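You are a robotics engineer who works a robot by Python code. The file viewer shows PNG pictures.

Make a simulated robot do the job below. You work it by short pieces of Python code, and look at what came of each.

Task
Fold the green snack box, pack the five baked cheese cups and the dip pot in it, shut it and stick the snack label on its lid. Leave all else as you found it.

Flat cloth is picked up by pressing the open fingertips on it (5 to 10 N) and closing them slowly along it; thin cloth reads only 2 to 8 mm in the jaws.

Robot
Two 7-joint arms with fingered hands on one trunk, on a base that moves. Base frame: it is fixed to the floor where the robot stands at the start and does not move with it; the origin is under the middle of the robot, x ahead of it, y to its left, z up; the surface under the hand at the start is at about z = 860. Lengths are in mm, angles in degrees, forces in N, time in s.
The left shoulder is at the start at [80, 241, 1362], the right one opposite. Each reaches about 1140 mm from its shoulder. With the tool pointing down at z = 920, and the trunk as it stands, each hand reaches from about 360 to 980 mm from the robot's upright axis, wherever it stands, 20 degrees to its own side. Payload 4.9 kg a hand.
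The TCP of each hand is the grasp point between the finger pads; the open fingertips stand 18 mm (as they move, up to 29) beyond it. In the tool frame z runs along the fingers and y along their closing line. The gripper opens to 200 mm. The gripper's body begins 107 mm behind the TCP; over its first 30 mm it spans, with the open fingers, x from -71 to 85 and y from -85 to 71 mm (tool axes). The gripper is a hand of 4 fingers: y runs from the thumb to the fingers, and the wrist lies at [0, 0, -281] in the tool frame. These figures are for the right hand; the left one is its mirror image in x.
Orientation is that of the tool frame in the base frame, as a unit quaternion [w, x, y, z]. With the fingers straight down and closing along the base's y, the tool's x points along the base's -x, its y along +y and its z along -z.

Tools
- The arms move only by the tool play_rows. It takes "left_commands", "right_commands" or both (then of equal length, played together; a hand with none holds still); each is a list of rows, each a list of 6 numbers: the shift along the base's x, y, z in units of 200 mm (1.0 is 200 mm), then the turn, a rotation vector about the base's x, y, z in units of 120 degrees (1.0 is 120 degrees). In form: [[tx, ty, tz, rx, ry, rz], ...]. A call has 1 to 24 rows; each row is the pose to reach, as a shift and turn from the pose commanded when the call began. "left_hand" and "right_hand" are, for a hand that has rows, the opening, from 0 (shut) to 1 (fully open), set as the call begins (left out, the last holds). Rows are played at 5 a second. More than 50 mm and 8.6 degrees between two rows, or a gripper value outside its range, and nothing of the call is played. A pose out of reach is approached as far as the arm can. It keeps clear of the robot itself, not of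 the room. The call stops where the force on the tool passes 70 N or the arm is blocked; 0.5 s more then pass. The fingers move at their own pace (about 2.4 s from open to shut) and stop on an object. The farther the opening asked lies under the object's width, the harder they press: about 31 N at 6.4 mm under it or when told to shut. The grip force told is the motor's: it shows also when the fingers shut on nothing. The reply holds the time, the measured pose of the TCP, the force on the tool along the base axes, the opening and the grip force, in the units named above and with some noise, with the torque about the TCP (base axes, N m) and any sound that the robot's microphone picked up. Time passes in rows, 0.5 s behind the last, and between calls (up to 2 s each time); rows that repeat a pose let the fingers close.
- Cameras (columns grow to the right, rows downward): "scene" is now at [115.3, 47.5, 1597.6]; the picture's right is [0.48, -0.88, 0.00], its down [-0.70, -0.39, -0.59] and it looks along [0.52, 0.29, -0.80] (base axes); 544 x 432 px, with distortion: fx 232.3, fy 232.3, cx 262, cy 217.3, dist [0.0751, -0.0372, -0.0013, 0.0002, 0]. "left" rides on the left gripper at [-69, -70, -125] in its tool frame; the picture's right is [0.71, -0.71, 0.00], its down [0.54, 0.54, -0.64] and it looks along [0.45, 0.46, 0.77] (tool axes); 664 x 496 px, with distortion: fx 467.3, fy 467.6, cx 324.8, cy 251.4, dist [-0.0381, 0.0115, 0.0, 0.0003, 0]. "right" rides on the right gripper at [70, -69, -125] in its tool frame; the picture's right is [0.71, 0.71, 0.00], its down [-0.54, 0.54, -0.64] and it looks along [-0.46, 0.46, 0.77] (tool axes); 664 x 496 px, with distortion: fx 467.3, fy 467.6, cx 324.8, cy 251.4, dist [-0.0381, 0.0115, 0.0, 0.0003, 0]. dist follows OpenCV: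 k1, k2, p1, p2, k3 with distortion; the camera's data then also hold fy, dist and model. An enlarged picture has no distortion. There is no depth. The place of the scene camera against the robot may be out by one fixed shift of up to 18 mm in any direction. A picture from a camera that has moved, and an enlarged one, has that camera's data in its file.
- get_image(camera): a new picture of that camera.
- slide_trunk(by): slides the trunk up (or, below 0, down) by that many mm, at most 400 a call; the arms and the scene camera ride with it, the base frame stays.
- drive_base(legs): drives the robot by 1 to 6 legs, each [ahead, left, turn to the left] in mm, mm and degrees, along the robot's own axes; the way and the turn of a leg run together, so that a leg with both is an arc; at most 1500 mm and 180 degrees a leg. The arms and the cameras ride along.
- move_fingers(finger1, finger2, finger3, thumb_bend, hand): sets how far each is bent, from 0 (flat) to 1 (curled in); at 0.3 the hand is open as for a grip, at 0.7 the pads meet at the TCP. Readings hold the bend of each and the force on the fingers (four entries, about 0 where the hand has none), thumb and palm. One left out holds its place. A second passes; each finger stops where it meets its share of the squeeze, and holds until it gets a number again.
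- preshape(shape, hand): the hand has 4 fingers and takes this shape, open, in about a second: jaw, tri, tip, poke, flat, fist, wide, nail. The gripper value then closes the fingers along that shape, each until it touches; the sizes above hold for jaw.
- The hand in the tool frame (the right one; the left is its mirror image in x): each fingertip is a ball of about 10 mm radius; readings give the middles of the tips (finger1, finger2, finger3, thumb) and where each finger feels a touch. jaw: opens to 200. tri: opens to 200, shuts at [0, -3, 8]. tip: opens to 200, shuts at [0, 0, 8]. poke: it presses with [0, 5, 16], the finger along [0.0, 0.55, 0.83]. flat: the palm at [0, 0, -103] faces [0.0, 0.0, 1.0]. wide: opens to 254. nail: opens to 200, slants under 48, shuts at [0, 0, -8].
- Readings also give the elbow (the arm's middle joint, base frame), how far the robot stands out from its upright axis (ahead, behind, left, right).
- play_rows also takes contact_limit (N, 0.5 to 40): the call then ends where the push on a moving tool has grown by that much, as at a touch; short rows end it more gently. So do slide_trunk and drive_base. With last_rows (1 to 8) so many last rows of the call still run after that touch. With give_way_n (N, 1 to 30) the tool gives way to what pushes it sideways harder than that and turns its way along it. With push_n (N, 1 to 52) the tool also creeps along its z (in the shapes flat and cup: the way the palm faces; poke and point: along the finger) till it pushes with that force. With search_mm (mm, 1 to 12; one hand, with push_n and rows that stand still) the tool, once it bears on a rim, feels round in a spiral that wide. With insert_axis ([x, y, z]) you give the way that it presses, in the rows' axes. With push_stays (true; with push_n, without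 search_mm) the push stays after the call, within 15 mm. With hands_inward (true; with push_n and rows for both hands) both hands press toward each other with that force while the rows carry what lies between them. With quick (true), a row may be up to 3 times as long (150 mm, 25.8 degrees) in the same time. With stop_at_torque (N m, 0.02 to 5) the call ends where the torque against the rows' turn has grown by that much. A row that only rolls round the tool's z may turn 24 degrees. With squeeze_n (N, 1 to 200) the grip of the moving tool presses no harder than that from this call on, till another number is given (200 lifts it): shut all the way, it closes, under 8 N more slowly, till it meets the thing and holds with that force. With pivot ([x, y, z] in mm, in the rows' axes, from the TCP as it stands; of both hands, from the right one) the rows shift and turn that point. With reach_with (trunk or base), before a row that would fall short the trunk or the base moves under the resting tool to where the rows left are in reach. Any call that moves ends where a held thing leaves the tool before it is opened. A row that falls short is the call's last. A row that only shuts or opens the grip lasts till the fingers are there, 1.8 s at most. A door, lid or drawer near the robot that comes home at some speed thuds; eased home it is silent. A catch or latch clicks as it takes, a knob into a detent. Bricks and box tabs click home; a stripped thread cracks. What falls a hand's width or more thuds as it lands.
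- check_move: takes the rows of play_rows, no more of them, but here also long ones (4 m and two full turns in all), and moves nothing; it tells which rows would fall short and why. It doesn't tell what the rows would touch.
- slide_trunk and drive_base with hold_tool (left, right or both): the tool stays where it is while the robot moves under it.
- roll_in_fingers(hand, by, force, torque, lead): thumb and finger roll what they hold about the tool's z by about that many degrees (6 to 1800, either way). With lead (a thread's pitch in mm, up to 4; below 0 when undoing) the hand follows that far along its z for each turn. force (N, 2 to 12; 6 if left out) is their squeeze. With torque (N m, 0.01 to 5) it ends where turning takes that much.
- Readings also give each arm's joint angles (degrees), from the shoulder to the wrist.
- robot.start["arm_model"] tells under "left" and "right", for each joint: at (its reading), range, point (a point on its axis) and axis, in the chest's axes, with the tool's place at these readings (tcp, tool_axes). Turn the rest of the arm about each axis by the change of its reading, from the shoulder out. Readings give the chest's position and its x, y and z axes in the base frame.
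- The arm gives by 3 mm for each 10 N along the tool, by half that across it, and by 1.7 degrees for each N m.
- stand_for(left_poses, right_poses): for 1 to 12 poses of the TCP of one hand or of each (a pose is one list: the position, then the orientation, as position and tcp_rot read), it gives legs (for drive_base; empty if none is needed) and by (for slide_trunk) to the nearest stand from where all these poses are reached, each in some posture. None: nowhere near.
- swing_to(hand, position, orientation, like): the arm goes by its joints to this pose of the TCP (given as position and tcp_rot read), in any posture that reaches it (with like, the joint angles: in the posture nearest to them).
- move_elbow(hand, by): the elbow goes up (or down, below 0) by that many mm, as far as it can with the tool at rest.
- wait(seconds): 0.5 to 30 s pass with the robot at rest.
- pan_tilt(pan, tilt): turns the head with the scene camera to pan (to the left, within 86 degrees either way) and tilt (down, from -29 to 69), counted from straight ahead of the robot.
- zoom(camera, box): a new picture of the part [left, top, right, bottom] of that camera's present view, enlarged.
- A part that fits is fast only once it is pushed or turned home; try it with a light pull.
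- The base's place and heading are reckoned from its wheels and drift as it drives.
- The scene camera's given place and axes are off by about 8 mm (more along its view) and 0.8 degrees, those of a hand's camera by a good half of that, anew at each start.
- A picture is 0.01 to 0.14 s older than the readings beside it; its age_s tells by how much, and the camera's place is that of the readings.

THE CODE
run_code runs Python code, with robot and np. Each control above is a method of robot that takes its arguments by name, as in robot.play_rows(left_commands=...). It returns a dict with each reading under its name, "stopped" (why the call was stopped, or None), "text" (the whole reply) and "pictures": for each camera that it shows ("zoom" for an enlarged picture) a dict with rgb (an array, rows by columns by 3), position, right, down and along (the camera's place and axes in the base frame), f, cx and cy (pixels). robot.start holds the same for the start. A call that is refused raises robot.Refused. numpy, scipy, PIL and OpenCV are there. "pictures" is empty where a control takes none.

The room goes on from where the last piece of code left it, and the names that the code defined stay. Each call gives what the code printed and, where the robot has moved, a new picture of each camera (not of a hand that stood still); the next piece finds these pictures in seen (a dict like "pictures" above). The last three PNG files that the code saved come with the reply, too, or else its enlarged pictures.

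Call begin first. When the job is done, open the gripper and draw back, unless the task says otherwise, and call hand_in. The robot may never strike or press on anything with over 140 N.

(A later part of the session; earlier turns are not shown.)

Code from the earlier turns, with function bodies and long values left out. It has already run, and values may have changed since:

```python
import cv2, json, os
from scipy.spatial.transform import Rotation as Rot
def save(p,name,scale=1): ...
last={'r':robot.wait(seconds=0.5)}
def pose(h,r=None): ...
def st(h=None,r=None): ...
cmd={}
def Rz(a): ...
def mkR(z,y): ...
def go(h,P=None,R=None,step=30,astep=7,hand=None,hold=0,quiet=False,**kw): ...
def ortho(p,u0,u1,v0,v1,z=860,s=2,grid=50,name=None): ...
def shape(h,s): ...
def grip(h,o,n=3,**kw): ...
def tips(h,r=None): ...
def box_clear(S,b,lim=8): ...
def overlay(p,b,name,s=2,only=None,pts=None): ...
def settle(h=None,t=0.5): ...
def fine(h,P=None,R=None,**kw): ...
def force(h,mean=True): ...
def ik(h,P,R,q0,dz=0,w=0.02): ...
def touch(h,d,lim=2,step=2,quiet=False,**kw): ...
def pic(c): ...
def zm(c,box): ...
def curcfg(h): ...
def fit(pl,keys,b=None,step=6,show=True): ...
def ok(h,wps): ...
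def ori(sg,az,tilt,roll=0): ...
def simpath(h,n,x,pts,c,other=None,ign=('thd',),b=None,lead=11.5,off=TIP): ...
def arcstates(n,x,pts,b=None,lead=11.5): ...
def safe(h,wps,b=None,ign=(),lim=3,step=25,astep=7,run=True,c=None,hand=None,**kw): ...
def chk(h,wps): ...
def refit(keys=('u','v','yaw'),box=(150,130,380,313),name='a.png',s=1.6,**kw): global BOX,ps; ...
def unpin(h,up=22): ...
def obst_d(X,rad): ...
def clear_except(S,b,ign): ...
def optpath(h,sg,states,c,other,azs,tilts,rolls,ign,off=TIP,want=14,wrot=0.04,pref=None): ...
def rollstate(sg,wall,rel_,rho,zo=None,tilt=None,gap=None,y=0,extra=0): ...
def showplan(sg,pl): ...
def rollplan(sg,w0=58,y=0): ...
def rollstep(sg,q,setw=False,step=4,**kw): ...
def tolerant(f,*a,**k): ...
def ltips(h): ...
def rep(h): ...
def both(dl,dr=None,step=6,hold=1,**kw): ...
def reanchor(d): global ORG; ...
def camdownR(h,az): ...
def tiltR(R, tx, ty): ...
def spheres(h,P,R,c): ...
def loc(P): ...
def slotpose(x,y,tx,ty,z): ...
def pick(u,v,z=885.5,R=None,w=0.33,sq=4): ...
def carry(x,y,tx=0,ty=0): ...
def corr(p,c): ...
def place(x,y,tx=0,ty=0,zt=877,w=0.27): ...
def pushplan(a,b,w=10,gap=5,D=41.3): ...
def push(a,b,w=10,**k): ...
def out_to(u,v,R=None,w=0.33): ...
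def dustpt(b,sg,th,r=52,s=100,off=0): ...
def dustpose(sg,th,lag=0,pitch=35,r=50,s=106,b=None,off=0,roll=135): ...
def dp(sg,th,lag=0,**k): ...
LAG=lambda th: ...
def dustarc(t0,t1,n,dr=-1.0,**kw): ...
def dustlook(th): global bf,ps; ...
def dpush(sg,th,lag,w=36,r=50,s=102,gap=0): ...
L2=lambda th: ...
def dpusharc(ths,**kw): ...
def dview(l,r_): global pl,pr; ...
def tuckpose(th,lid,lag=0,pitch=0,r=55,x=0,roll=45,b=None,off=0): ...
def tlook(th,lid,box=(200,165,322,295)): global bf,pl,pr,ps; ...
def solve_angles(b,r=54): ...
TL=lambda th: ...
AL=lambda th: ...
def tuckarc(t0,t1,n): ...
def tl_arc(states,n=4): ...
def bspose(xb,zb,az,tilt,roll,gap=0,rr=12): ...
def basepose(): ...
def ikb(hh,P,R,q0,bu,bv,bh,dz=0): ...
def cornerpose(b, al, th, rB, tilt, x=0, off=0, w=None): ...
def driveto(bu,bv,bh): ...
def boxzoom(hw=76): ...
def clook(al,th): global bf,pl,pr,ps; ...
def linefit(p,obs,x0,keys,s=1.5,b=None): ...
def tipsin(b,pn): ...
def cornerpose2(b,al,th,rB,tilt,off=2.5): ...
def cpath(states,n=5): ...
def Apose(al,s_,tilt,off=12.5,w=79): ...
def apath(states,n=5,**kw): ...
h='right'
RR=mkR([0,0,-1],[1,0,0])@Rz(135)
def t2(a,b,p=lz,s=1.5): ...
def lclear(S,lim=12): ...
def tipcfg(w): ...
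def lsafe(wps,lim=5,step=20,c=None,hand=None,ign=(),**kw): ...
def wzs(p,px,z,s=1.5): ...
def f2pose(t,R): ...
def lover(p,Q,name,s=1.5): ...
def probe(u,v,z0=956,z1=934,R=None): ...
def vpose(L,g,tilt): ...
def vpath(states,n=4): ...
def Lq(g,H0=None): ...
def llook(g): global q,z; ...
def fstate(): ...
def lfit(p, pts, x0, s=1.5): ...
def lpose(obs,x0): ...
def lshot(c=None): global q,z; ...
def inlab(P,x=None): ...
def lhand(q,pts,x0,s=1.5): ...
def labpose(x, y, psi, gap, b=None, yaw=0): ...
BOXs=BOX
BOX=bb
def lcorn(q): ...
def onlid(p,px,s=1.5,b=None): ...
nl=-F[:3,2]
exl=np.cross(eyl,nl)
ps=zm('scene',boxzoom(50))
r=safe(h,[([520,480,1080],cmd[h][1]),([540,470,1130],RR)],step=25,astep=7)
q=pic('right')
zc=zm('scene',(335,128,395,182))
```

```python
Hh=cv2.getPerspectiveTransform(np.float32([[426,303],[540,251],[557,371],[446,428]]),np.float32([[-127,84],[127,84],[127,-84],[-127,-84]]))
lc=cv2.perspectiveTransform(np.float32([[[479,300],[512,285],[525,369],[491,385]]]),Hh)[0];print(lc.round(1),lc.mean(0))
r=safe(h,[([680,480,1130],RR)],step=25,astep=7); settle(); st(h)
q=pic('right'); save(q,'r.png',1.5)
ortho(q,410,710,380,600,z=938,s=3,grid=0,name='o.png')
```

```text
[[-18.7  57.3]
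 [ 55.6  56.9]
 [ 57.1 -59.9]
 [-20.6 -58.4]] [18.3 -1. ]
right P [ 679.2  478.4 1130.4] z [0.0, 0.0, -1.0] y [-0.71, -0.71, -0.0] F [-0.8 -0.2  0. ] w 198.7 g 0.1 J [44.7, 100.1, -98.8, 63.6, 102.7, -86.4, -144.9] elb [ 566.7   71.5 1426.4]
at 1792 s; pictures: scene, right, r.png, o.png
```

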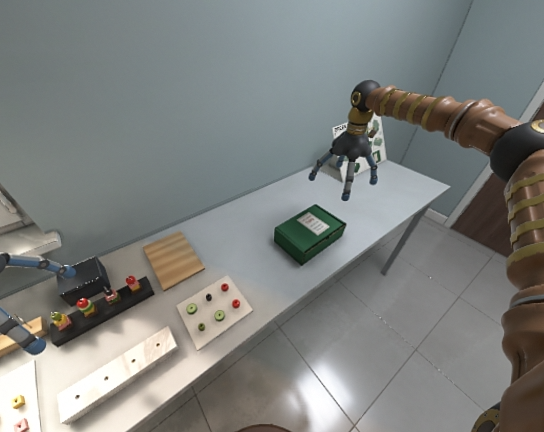

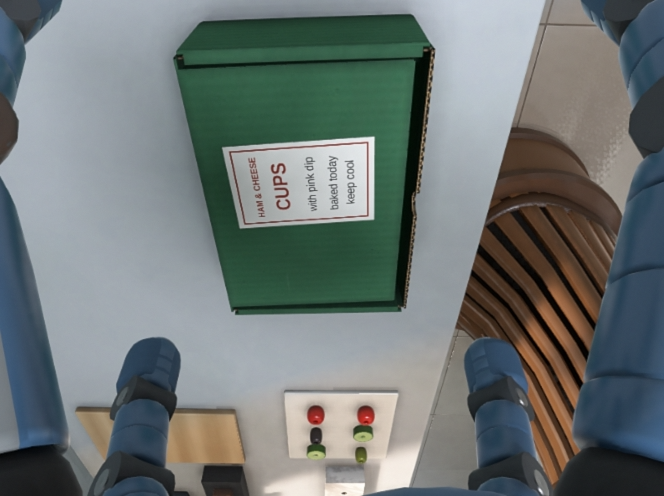

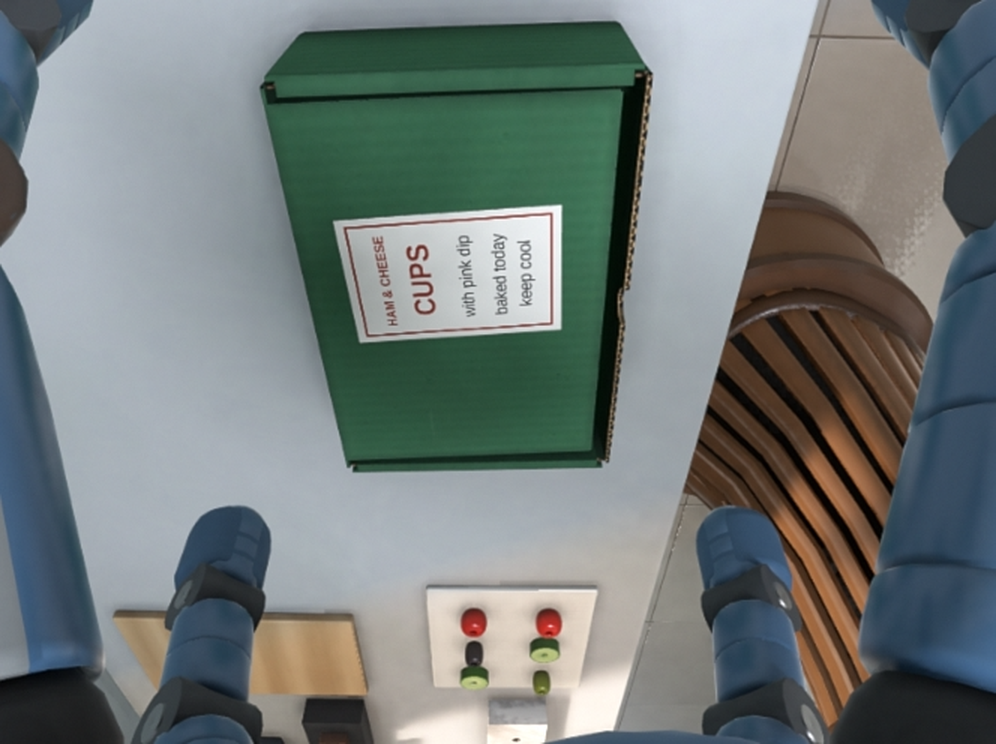

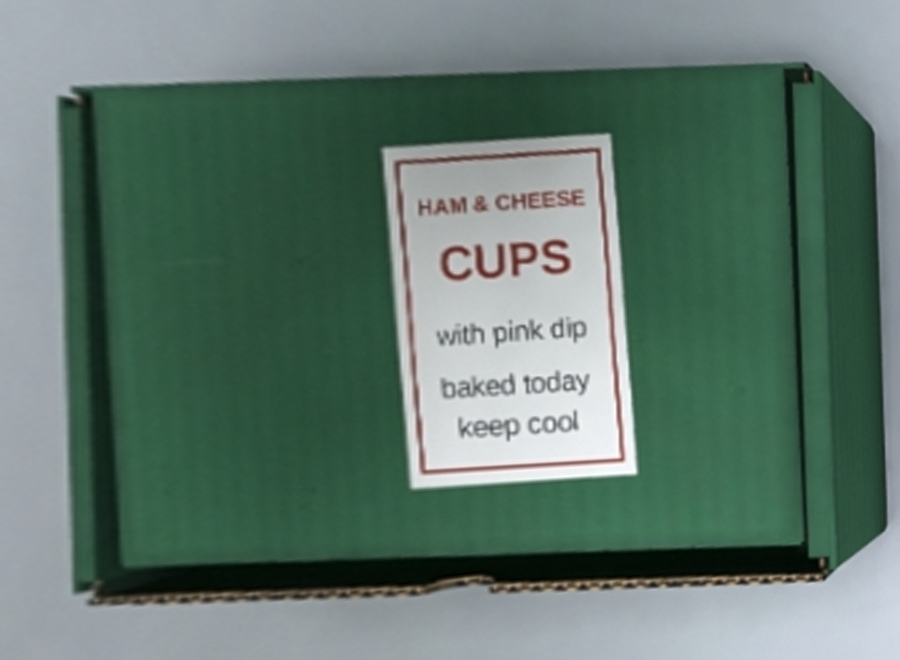

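```python
LC=np.array([410+510/3,600-311/3]); print(LC, loc([*LC,938]))
RP=Rz(90)@RR   # try a wrist-friendlier roll
print(RP.round(2), cmd[h][1].round(2))
print(chk(h,[([*LC,1040],RR),([*LC,950],RR)]))
print(chk(h,[([*LC,1040],Rz(-90)@RR),([*LC,950],Rz(-90)@RR)]))
for Rr in (RR,Rz(-90)@RR,Rz(90)@RR):
    print(ik(h,np.array([*LC,955]),Rr,last['r']['right_joint angles'],w=0.01))
```

```text
[580.  496.3] [19.9  6.5 76.5]
[[ 0.7  0.7  0. ]
 [ 0.7 -0.7  0. ]
 [ 0.   0.  -1. ]] [[ 0.7 -0.7  0. ]
 [-0.7 -0.7  0. ]
 [ 0.   0.  -1. ]]
every row is in reach (of 5 rows)
right fingertips at the last pose, as now bent (base frame): [[766.0, -194.0, 941.0], [659.0, -83.0, 941.0], [770.0, 25.0, 942.0], [878.0, -87.0, 942.0]]
every row is in reach (of 7 rows)
right fingertips at the last pose, as now bent (base frame): [[659.0, -83.0, 941.0], [770.0, 24.0, 941.0], [878.0, -87.0, 942.0], [766.0, -195.0, 942.0]]
(array([  41.4,   89.5, -105.8,   73.1,   94.1,  -74.8, -131.3]), np.float64(0.0009329831551957238))
(array([  40.8,   91.5, -108.8,   73.1,   97.1,  -72.6,  -41.6]), np.float64(0.00375111682988753))
(array([  29.5,  116.8, -147. ,  101.5,   82.3,  -28.4, -172. ]), np.float64(124.29743648320012))
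at 1792 s; pictures: scene
```

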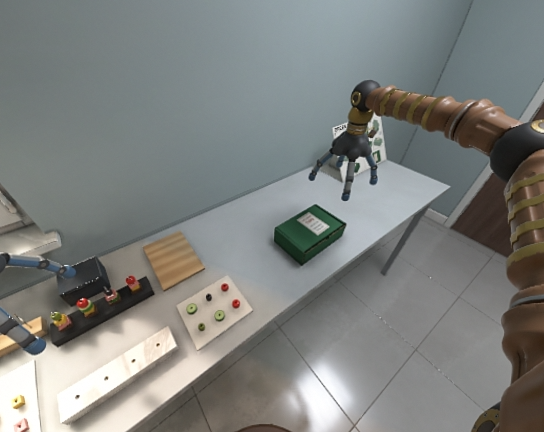

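```python
grip(h,0.08,n=12); settle(); print(last['r']['right_fingertips'])
safe(h,[([*LC,1040],RR),([*LC,975],RR)]); fine(h,[*LC,970],RR)
touch(h,[0,0,-16],lim=1.5,step=1.5)
for i in range(8):
    r=go(h,cmd[h][0]+[0,0,-1.5],hold=2,quiet=True); settle()
    print(pose(h)[0],tips(h)[:,2].round(1),force(h),last['r']['right_finger forces'],[l for l in r['text'].split('\n') if 'sound' in l or 'heard' in l])
    if force(h)[2]>7: break
q=pic('right'); save(q,'r.png',1.5); ps=zm('scene',boxzoom(50)); save(ps,'a.png',1.5)
```

```text
[[17.2, 0.3, 7.6], [-0.2, 17.2, 7.5], [-18.9, -0.4, 8.4], [-1.0, -18.2, 7.8]]
right P [580.2 494.2 969.6] z [0.0, 0.0, -1.0] y [-0.71, -0.71, -0.0] F [-0.8  0.3 -0.6] w 15.4 g 0.1 J [42.5, 91.7, -106.5, 75.3, 95.7, -74.3, -130.8] elb [ 562.1   91.1 1357.4]
  >> stopped in row 10 (right hand): the force on the tool changed by as much as was asked; the commanded pose now lies on the row's line, as far along as the tool got
right stop True P [580.7 493.1 958.5] F [ 0.1 -0.1  0.1] 
 tips [[592.6, 480.8, 950.9], [568.4, 481.1, 950.9], [567.6, 506.8, 950.1], [592.8, 506.7, 950.8]] [0.0, 0.1, 0.0, 0.1, 0.0, 0.1]
[580.4 494.7 959.2] [951.6 951.7 950.8 952.1] [-0.6  0.4  3.5] [0.1, 0.0, 2.5, 0.0, 0.7, 0.0] []
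[580.4 494.6 959.3] [951.7 951.8 950.9 951.3] [0.3 1.2 6. ] [0.0, 0.1, 0.8, 0.0, 4.8, 0.1] []
[580.3 494.4 959.3] [951.7 951.8 951.4 950.9] [0.3 0.8 7.5] [0.1, 0.0, 3.6, 0.0, 3.9, 0.0] []
at 1808 s; pictures: scene, right, r.png, a.png
```

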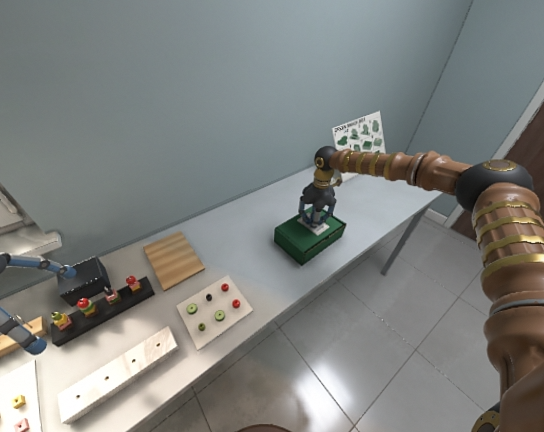

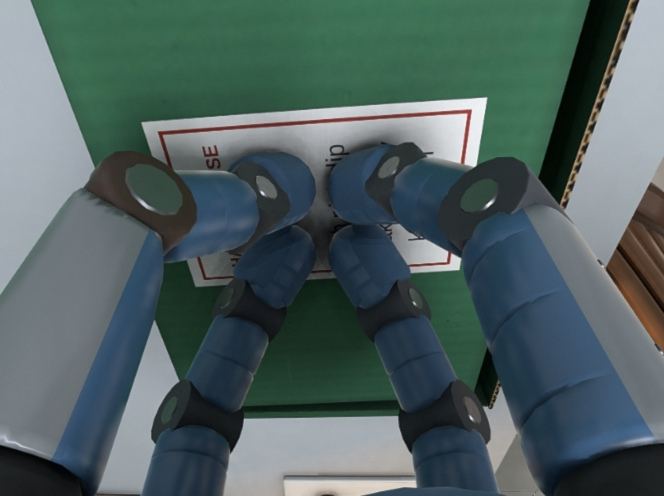

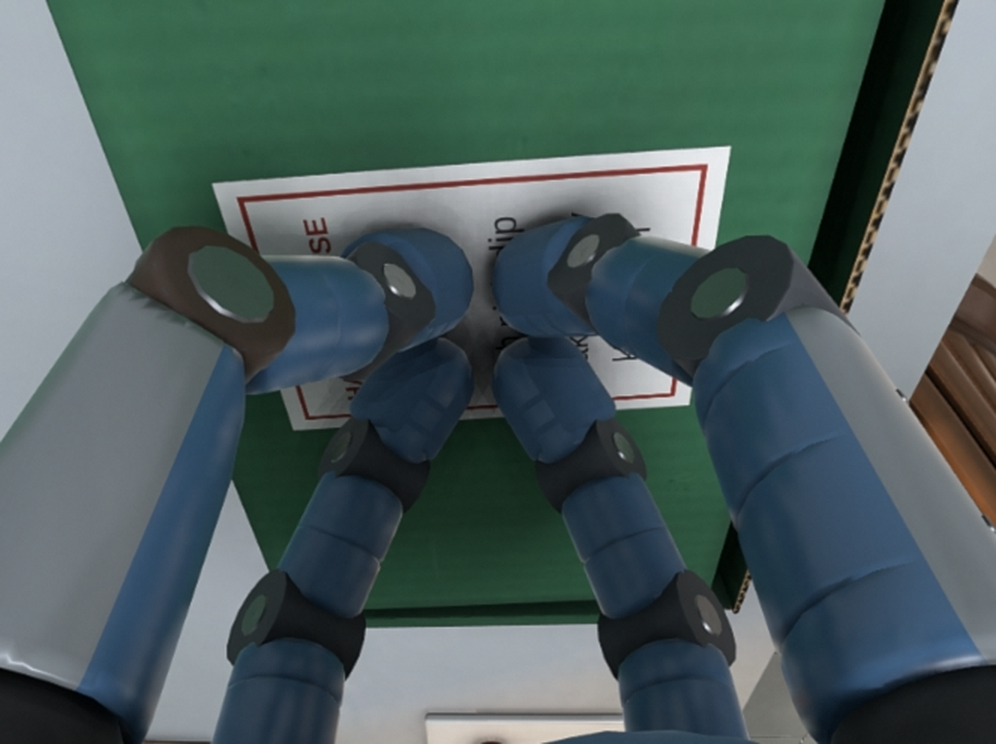

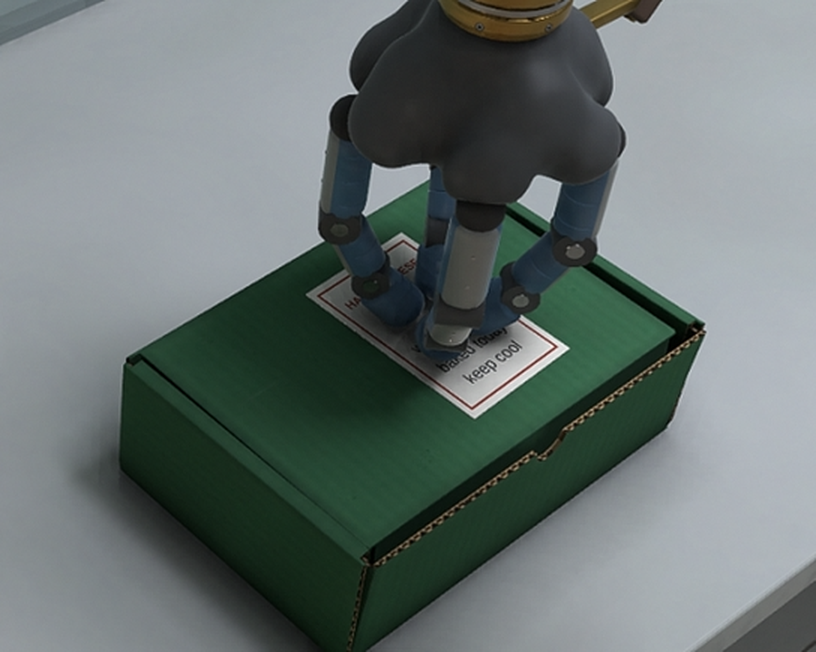

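```python
go(h,cmd[h][0]+[0,0,-1.2],hold=2,quiet=True); settle(t=2); print(force(h),last['r']['right_finger forces'])
go(h,cmd[h][0]+[0,0,18],step=6,quiet=True)
ax=Rz(3.9)[:,0]; ay=Rz(3.9)[:,1]
Rlid=Rot.from_rotvec(exl*np.radians(1.7)).as_matrix()@Rz(3.9)@RR
print(Rlid[:,2],nl)
def press(dx,dy,R,F=9,off=np.zeros(3),ztop=959.3,t=1.5):
    P=np.r_[LC,ztop]+ax*dx+ay*dy+[0,0,dy*0.029]+off
    go(h,P+[0,0,9],R,step=12,quiet=True); fine(h,P+[0,0,4],R,quiet=True)
    go(h,P+[0,0,-1],R,step=1.5,hold=1,quiet=True); settle()
    for i in range(8):
        f=force(h)[2]
        if f>F-1.2: break
        go(h,cmd[h][0]+[0,0,-min(2.5,max(0.7,(F-f)*0.4))],hold=1,quiet=True); settle()
    r=settle(t=t); print((dx,dy),pose(h)[0],force(h),r['right_finger forces'],[l for l in r['text'].split('\n') if 'sound' in l or 'heard' in l])
    go(h,P+[0,0,9],R,step=5,quiet=True)
for dx,dy in [(0,36),(0,-36)]: press(dx,dy,Rlid,F=10)
q=pic('right'); save(q,'r.png',1.5); ps=zm('scene',boxzoom(50)); save(ps,'a.png',1.5)
```

```text
[ 1.7 -0.5 10.6] [0.8, 0.1, 4.3, 0.0, 5.7, 0.0]
[-0.  0. -1.] [ 0. -0.  1.]
(0, 36) [579.8 532.4 958.7] [ 0.  -0.3 10.5] [0.0, 4.4, 1.6, 0.0, 4.1, 0.0] []
(0, -36) [582.1 460.7 957.1] [-0.4 -0.2  9. ] [0.0, 1.4, 4.8, 0.1, 2.7, 0.0] []
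at 1831 s; pictures: scene, right, r.png, a.png
```

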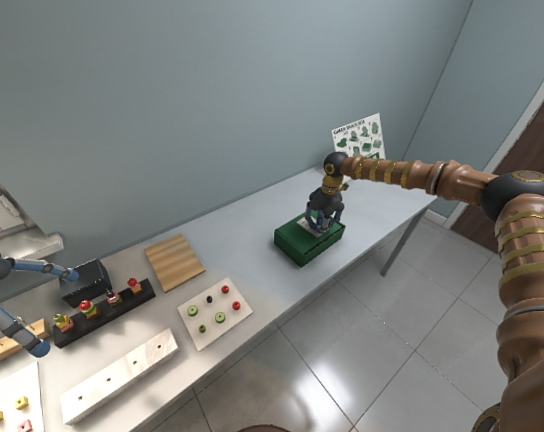

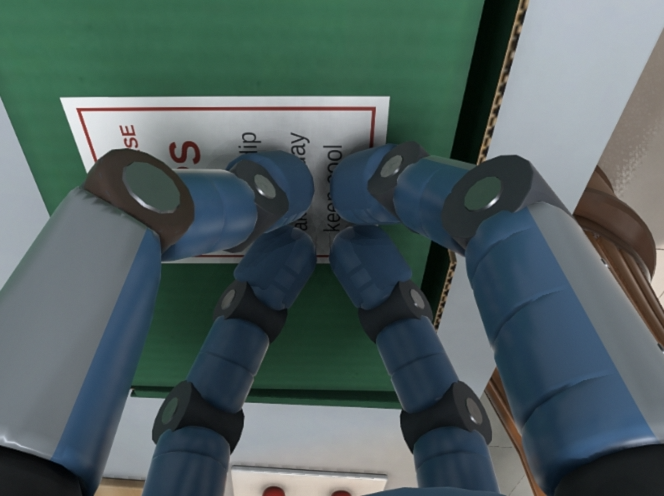

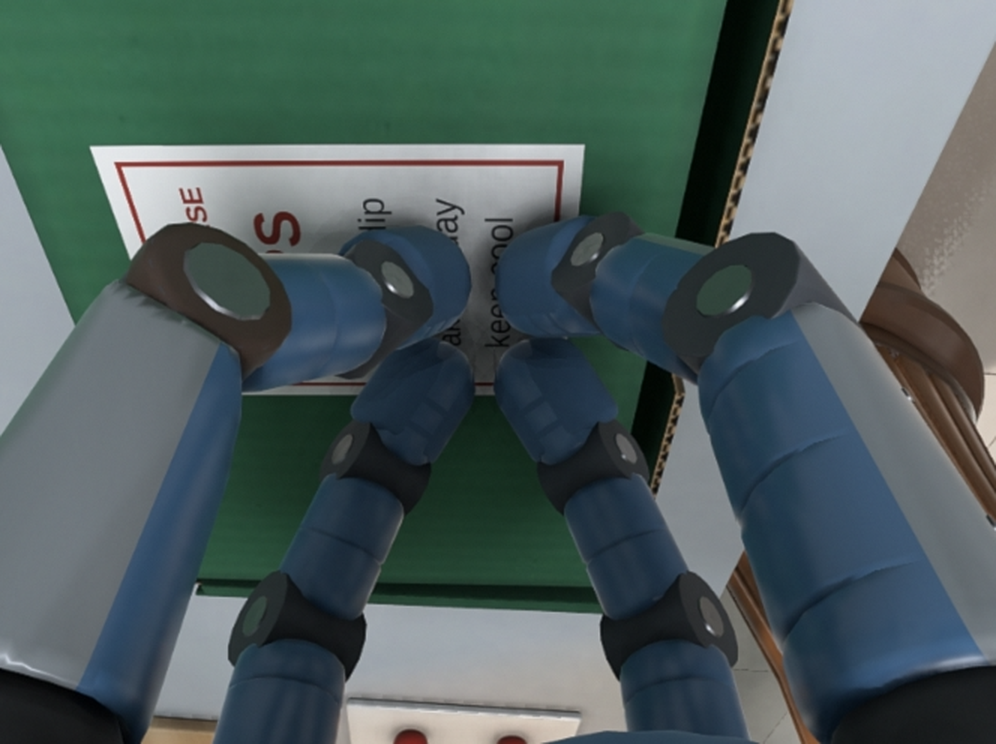

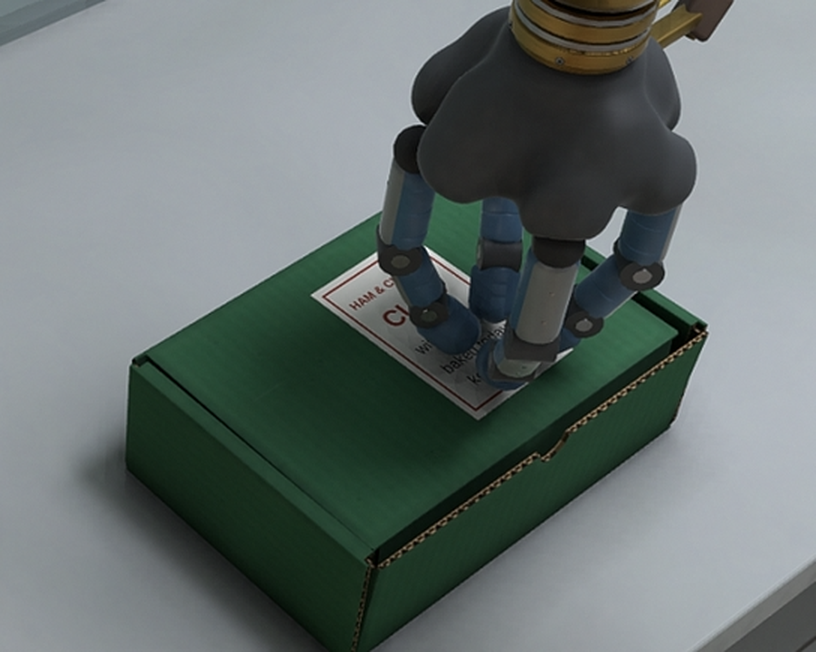

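```python
for dx,dy in [(19,-38),(19,0),(19,38),(-19,38),(-19,0),(-19,-38)]: press(dx,dy,Rlid,F=11,ztop=958.6,t=1.2)
go(h,[*LC,1000],Rlid,step=15); settle()
q0=pic('right'); save(q0,'r.png',1.5); ps=zm('scene',boxzoom(50)); save(ps,'a.png',1.5)
```

```text
(19, -38) [601.  460.  956.6] [ 1.4 -0.4 10.5] [5.6, 1.7, 0.5, 0.0, 2.5, 0.1] []
(19, 0) [597.7 499.6 959.5] [ 1.3 -0.9 10.1] [0.9, 5.0, 1.1, 0.1, 2.7, 0.0] []
(19, 38) [595.8 536.7 960. ] [-0.  -0.9 11.9] [3.4, 4.2, 0.1, 0.0, 4.6, 0.1] []
(-19, 38) [558.8 531.9 958.7] [-0.1 -1.6 13.2] [1.7, 7.5, 0.4, 0.0, 3.4, 0.0] []
(-19, 0) [561.  495.3 958.3] [-0.7 -1.4 10.2] [1.5, 3.3, 1.0, 0.0, 4.2, 0.0] []
(-19, -38) [562.3 457.2 957.1] [-0.5 -1.1 11.3] [2.3, 1.8, 2.5, 0.0, 5.2, 0.1] []
right P [ 578.1  495.8 1002.3] z [-0.0, 0.02, -1.0] y [-0.66, -0.75, -0.02] F [ 0.1  1.  -0.2] w 16.2 g 0.1 J [44.4, 90.4, -101.2, 77.2, 92.9, -77.4, -133.9] elb [ 570.1   76.  1364.5]
at 1889 s; pictures: scene, right, r.png, a.png
```

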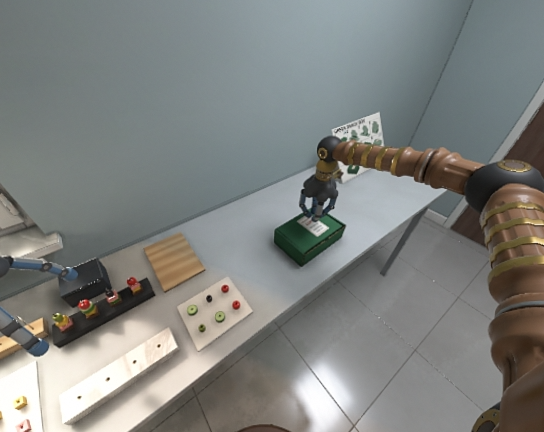

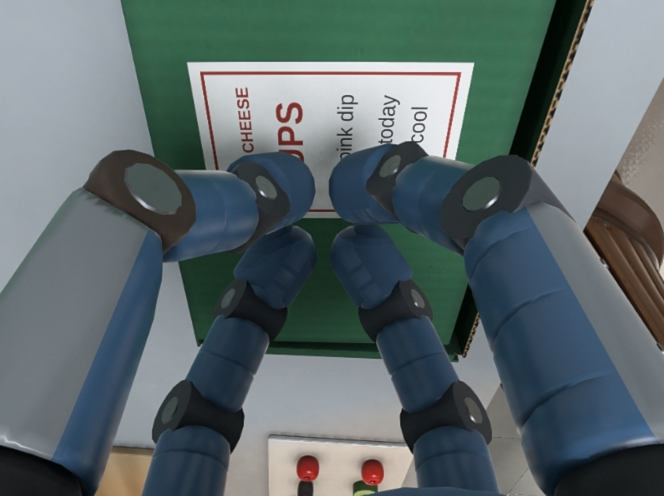

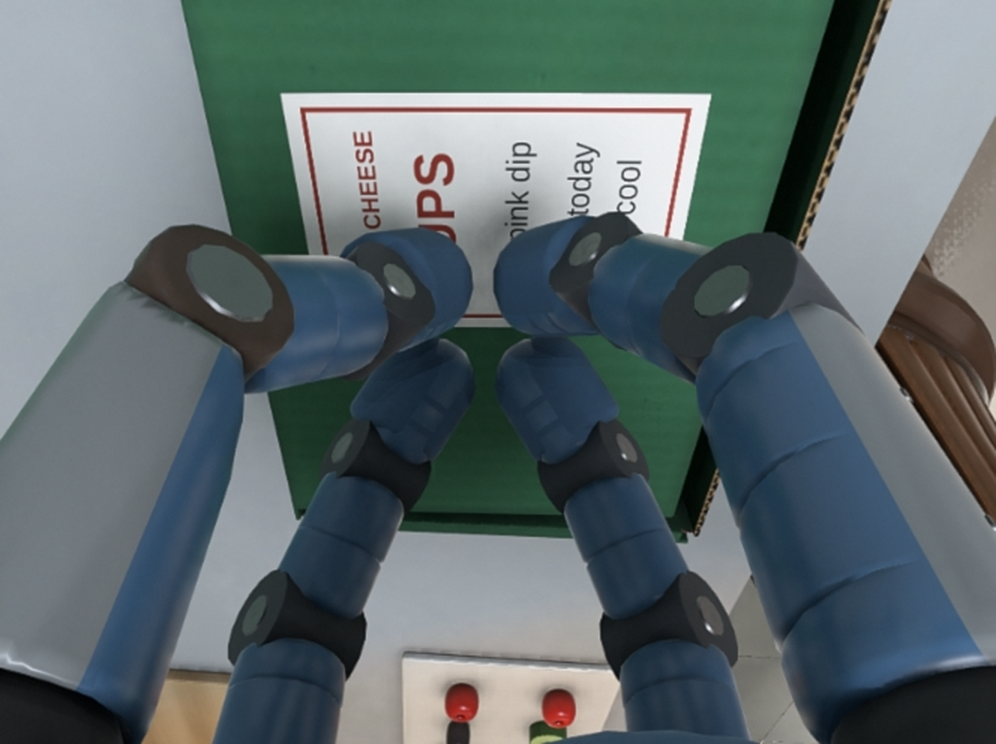

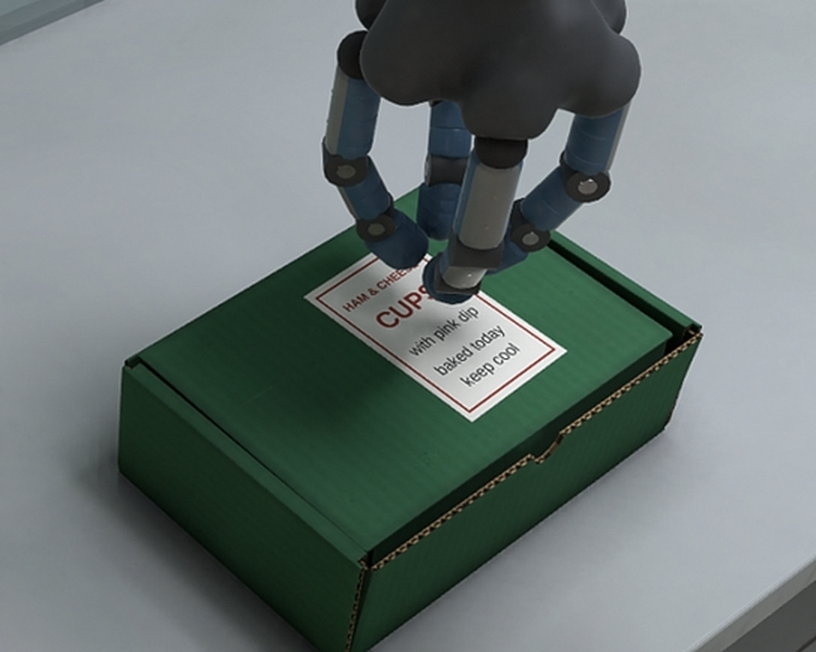

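```python
P=np.r_[LC,958.6]+ay*8
fine(h,P+[0,0,5],Rlid,quiet=True); go(h,P+[0,0,-2.2],step=1.5,hold=1,quiet=True); settle(); print(pose(h)[0],force(h))
za=zm('scene',boxzoom(40)); save(za,'a.png',1.4)
for i in range(8):
    go(h,cmd[h][0]-ay*2+[0,0,-0.06],step=1,hold=1,quiet=True); settle(); print(pose(h)[0],force(h))
    if abs(force(h)[1])>8: break
zb=zm('scene',boxzoom(40)); save(zb,'b.png',1.4)
```

```text
[579.8 506.8 958.7] [-0.5 -0.8  8. ]
[580.3 505.5 957.3] [-0.   1.3  7.6]
[581.  503.5 958.5] [-0.5  0.8  6.8]
[580.3 500.4 958.1] [-0.3  2.2  6.1]
[581.  498.4 958. ] [-0.5  2.2  7.2]
[579.9 495.6 958.1] [-0.2  1.4  7.8]
[581.2 496.6 958.4] [-0.8  1.5  9.8]
[581.5 493.4 958. ] [-0.5  2.1  7. ]
[581.5 491.6 957.6] [-0.1  1.4  7.3]
at 1905 s; pictures: scene, right, a.png, b.png
```

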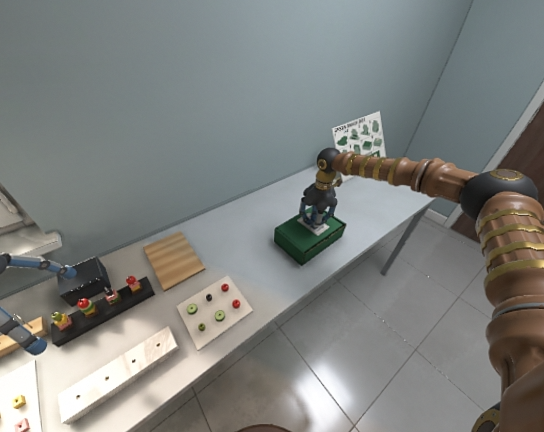

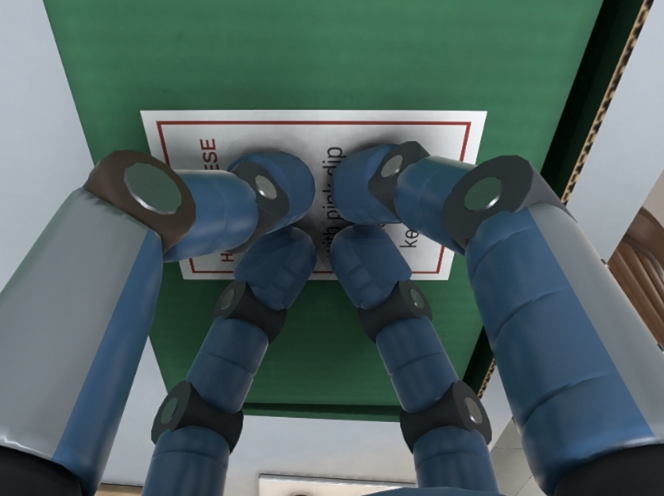

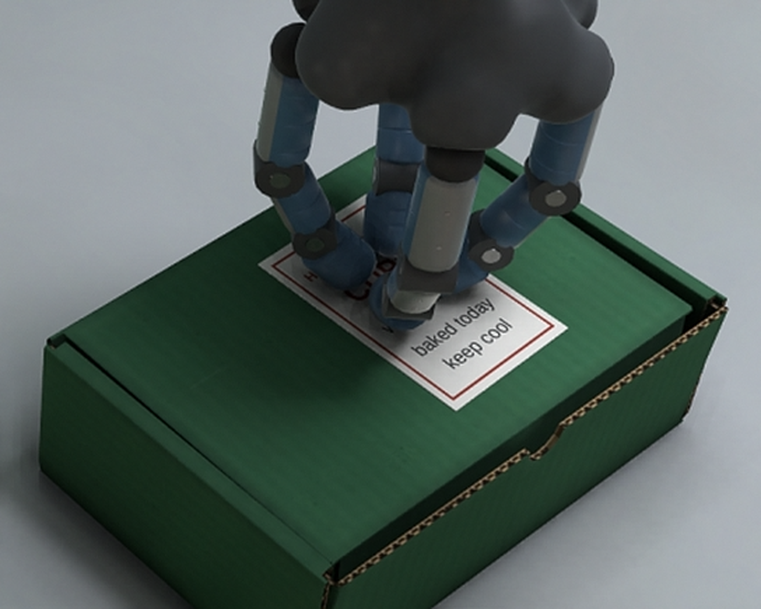

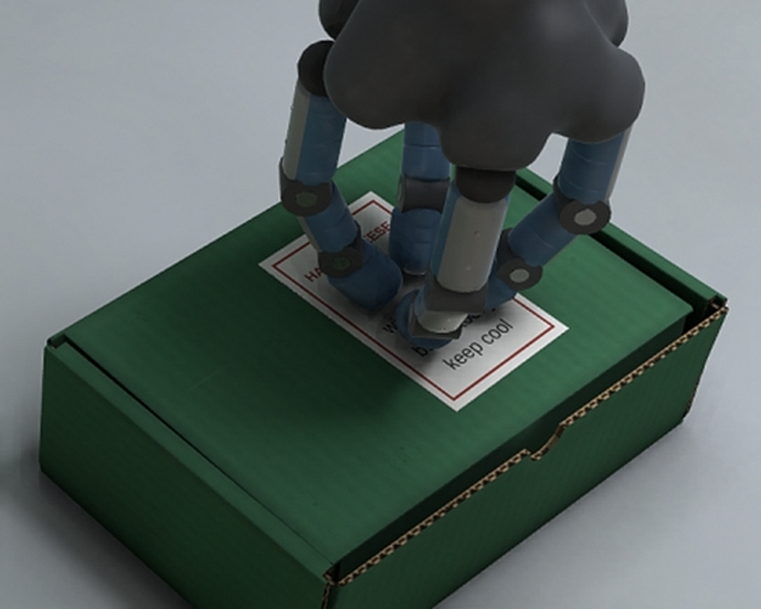

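```python
zc_=cmd[h][0][2]-(cmd[h][0][:2]-LC)@ay[:2]*0.029
def LP(dx,dy,dz=0): return np.r_[LC,zc_]+ax*dx+ay*dy+[0,0,dy*0.029+dz]
for dx,dy in [(0,-38),(19,-38),(19,38),(0,38),(0,0),(0,38),(-19,38),(-19,-38),(0,-38),(0,0)]:
    r=go(h,LP(dx,dy,-0.3),step=4,quiet=True,hold=1); print((dx,dy),pose(h)[0],force(h),r['stopped'])
go(h,[*LC,1000],Rlid,step=8); settle()
q1=pic('right'); save(q1,'r.png',1.5); ps=zm('scene',boxzoom(50)); save(ps,'a.png',1.5)
```

```text
(0, -38) [583.6 463.  958.5] [-0.2  3.  10.3] None
(19, -38) [600.8 463.3 957.3] [-2.8 -1.2  9.3] None
(19, 38) [597.5 537.7 959.2] [ 0.  -3.9  8.5] None
(0, 38) [579.5 537.1 958.3] [2.2 1.2 8.1] None
(0, 0) [581.6 500.4 959.2] [-0.7  3.2  7.2] None
(0, 38) [579.1 535.6 959.1] [-2.1 -2.4  9.6] None
(-19, 38) [560.1 534.8 959.2] [3.8 1.8 8.4] None
(-19, -38) [563.9 461.2 957.5] [-1.   2.9  9.8] None
(0, -38) [582.2 459.5 957.4] [-4.9 -2.1 12.7] None
(0, 0) [581.9 496.4 958. ] [-0.1 -2.7  9.7] None
right P [581.4 496.6 997.3] z [-0.01, 0.04, -1.0] y [-0.65, -0.76, -0.02] F [-0.4  0.1  0.1] w 15.8 g 0.0 J [44.5, 89.8, -100.5, 76.6, 92.4, -77.6, -134.8] elb [ 570.4   74.7 1354.6]
at 1933 s; pictures: scene, right, r.png, a.png
```

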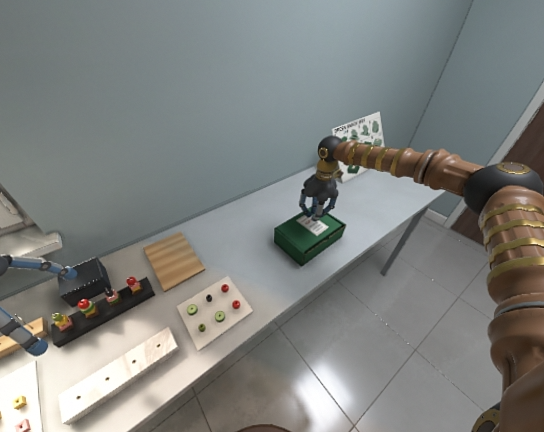

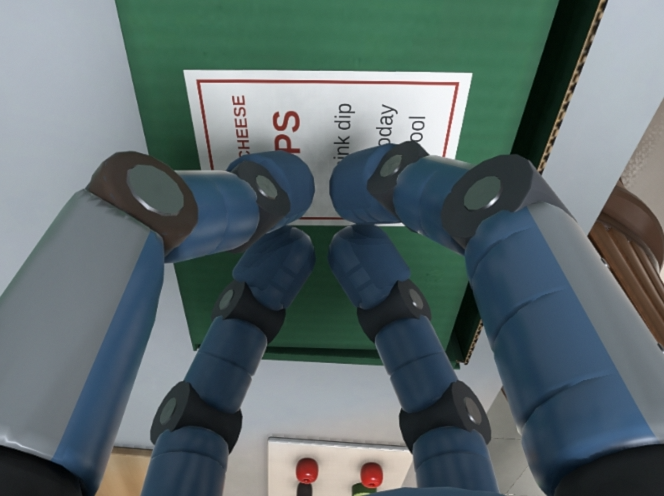

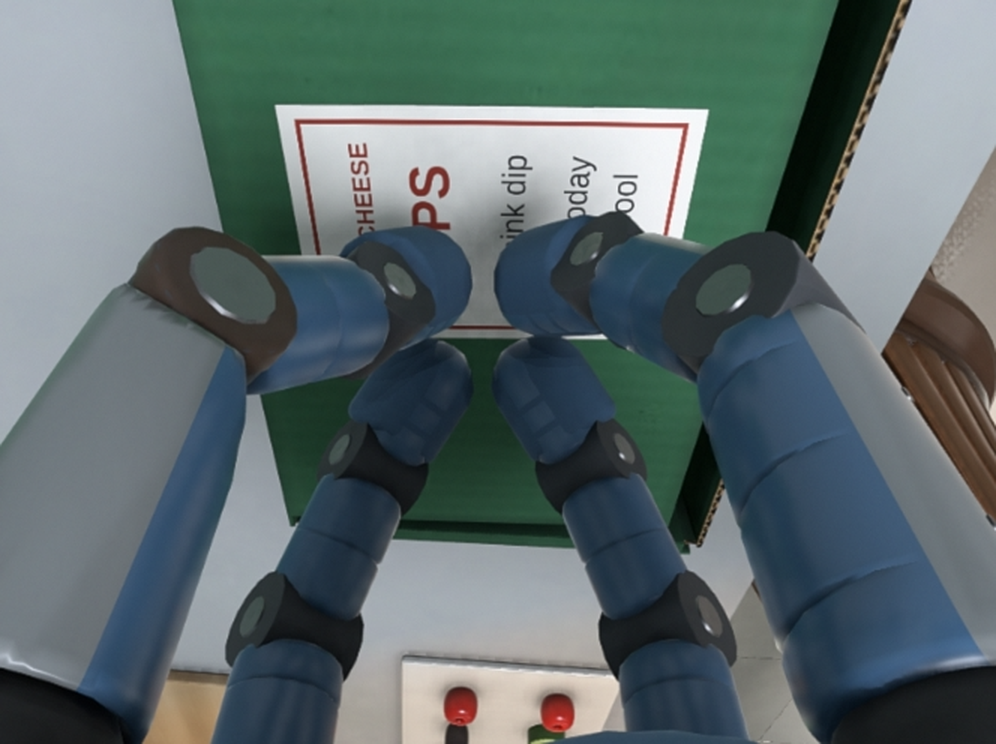

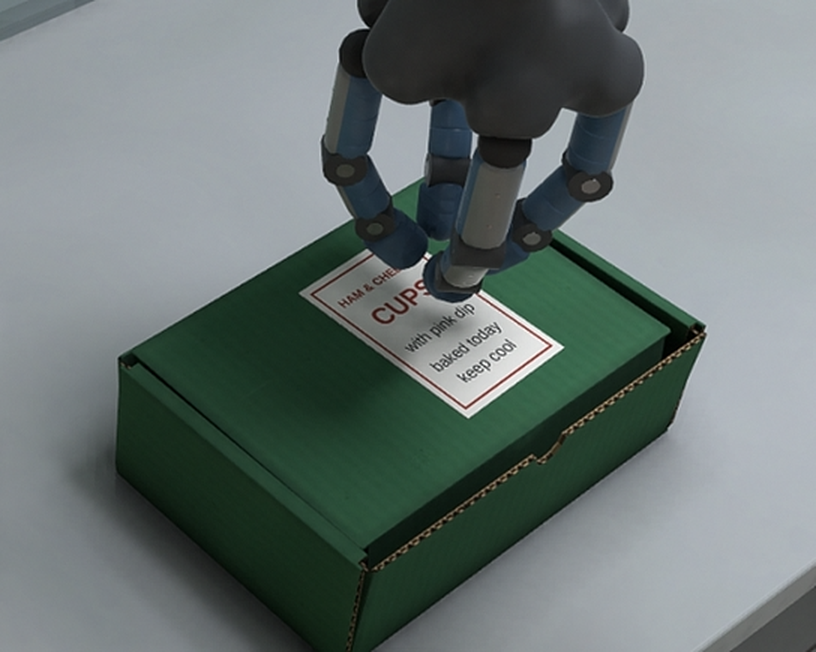

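```python
safe(h,[([*LC,1060],RR),([680,480,1130],RR)],step=25,astep=7); grip(h,1,n=10); settle(); st(h)
q=pic('right'); save(q,'r.png',1.5)
ortho(q,410,710,380,600,z=938,s=3,grid=0,name='o.png')
ps=zm('scene',boxzoom(50)); b2=fit([ps],['u','v','yaw','back','front'],BOXs); overlay(ps,b2,'a.png',s=1.6,only=['lid','front','back','sl'])
```

```text
right P [ 681.7  482.9 1128.5] z [-0.0, 0.0, -1.0] y [-0.71, -0.71, -0.0] F [-0.4  0.2  0.2] w 199.8 g 0.1 J [44.0, 98.0, -95.7, 61.7, 99.7, -88.5, -145.4] elb [ 567.    78.7 1414.2]
fit {'u': 557.5, 'v': 486.6, 'yaw': 2.6, 'back': 84.8, 'front': 95.5}
at 1940 s; pictures: scene, right, r.png, o.png, a.png
```

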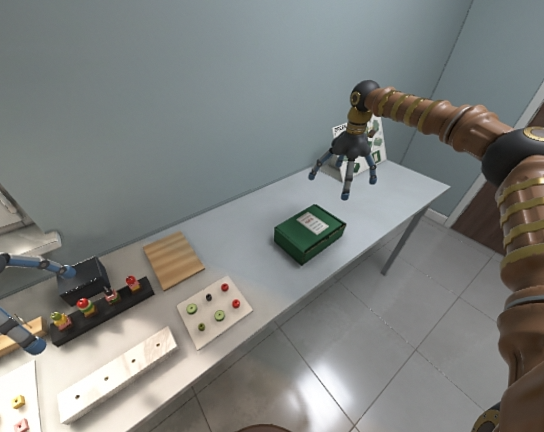

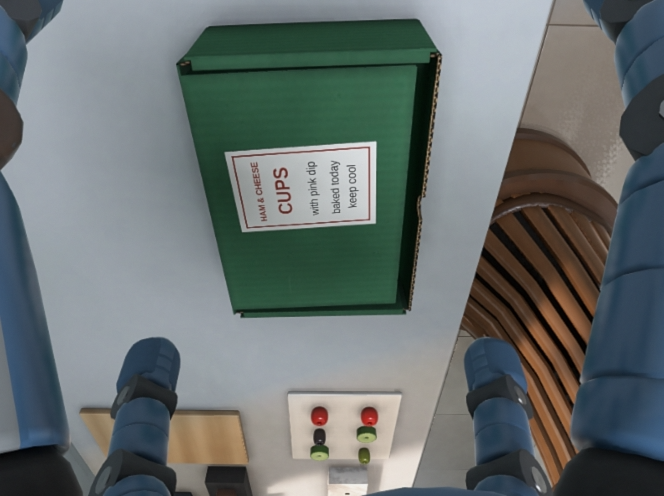

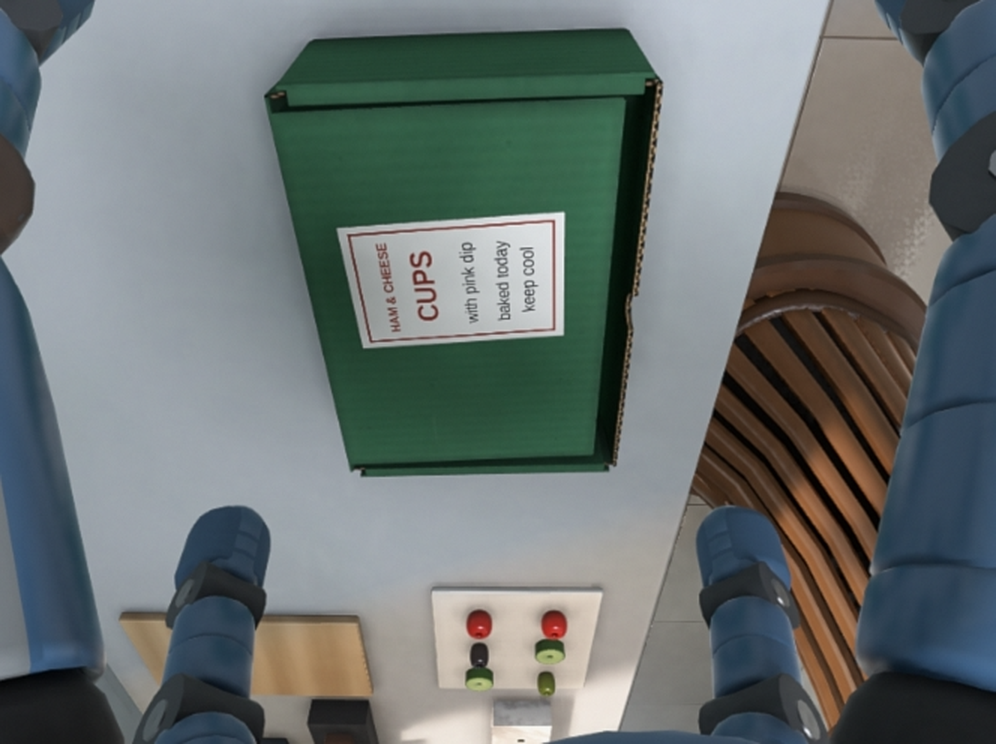

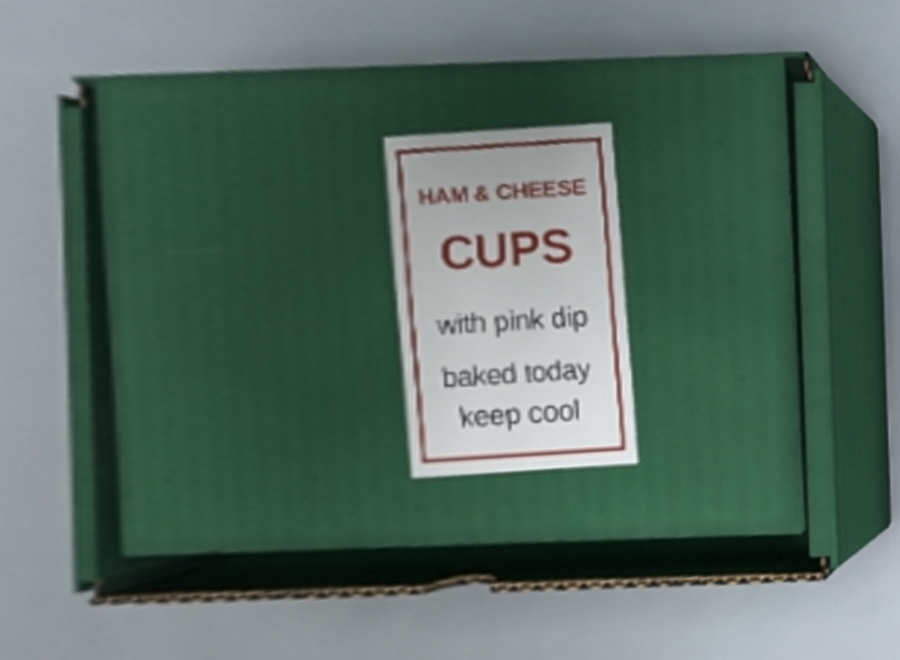

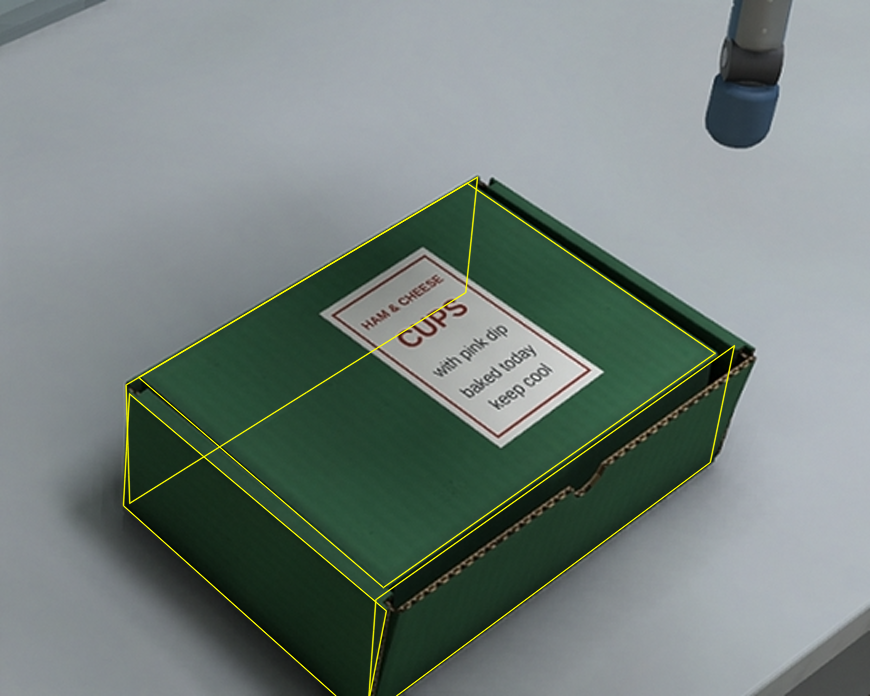

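```python
BOX=dict(BOX,c=np.array([560.3,487.5]),yaw=2.3,back=82.5,lid=99.2,tuck=80.5)
RS=Rz(2.3)@mkR([0,0,-1],[0,1,0]); print(RS.round(2))
safe(h,[([600,490,1090],Rz(-65)@RR),([560.2,491,1040],RS)],step=25,astep=7); settle(); st(h)
shape(h,'tip'); settle(); print(last['r']['right_fingertips'],last['r']['right_grip_width'])
for zz in (945,940,936,932): print(zz,box_clear(spheres(h,np.array([560.2,491,zz]),RS,curcfg(h)),BOX,12))
q=pic('right'); overlay(q,BOX,'r.png',s=1.5,only=['lid','front','back','sl','sr'])
```

```text
[[-1. -0.  0.]
 [-0.  1.  0.]
 [ 0.  0. -1.]]
right P [ 561.4  493.7 1038.6] z [0.0, -0.01, -1.0] y [-0.04, 1.0, -0.01] F [ 0.5 -0.2  0.7] w 199.8 g 0.0 J [43.2, 98.1, -105.0, 79.7, 100.8, -77.0, 4.3] elb [ 565.8   87.6 1411.5]
[[145.7, 0.0, -13.1], [-0.7, 110.4, 8.4], [-146.0, -0.1, -13.6], [0.0, -109.2, 7.8]] 199.9
945 {'front': (8.4, 'thd'), 'back': (6.8, 'f2d'), 'lid': (6.8, 'f2d')}
940 {'front': (6.7, 'thm'), 'back': (4.9, 'f2m'), 'lid': (4.9, 'f2m'), 'sr': (10.9, 'f3d'), 'sl': (10.3, 'f1d'), 'ar': (10.9, 'f3d'), 'al': (10.3, 'f1d')}
936 {'front': (4.2, 'thm'), 'back': (2.3, 'f2m'), 'lid': (2.3, 'f2m'), 'sr': (7.9, 'f3d'), 'sl': (7.3, 'f1d'), 'ar': (7.9, 'f3d'), 'al': (7.3, 'f1d'), 'il': (11.8, 'f1d')}
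932 {'front': (2.1, 'thm'), 'back': (0.2, 'f2m'), 'lid': (0.2, 'f2m'), 'sr': (5.2, 'f3d'), 'sl': (4.6, 'f1d'), 'ar': (5.2, 'f3d'), 'al': (4.6, 'f1d'), 'ir': (10.0, 'f3d'), 'il': (9.4, 'f1d')}
at 1946 s; pictures: scene, right, r.png
```

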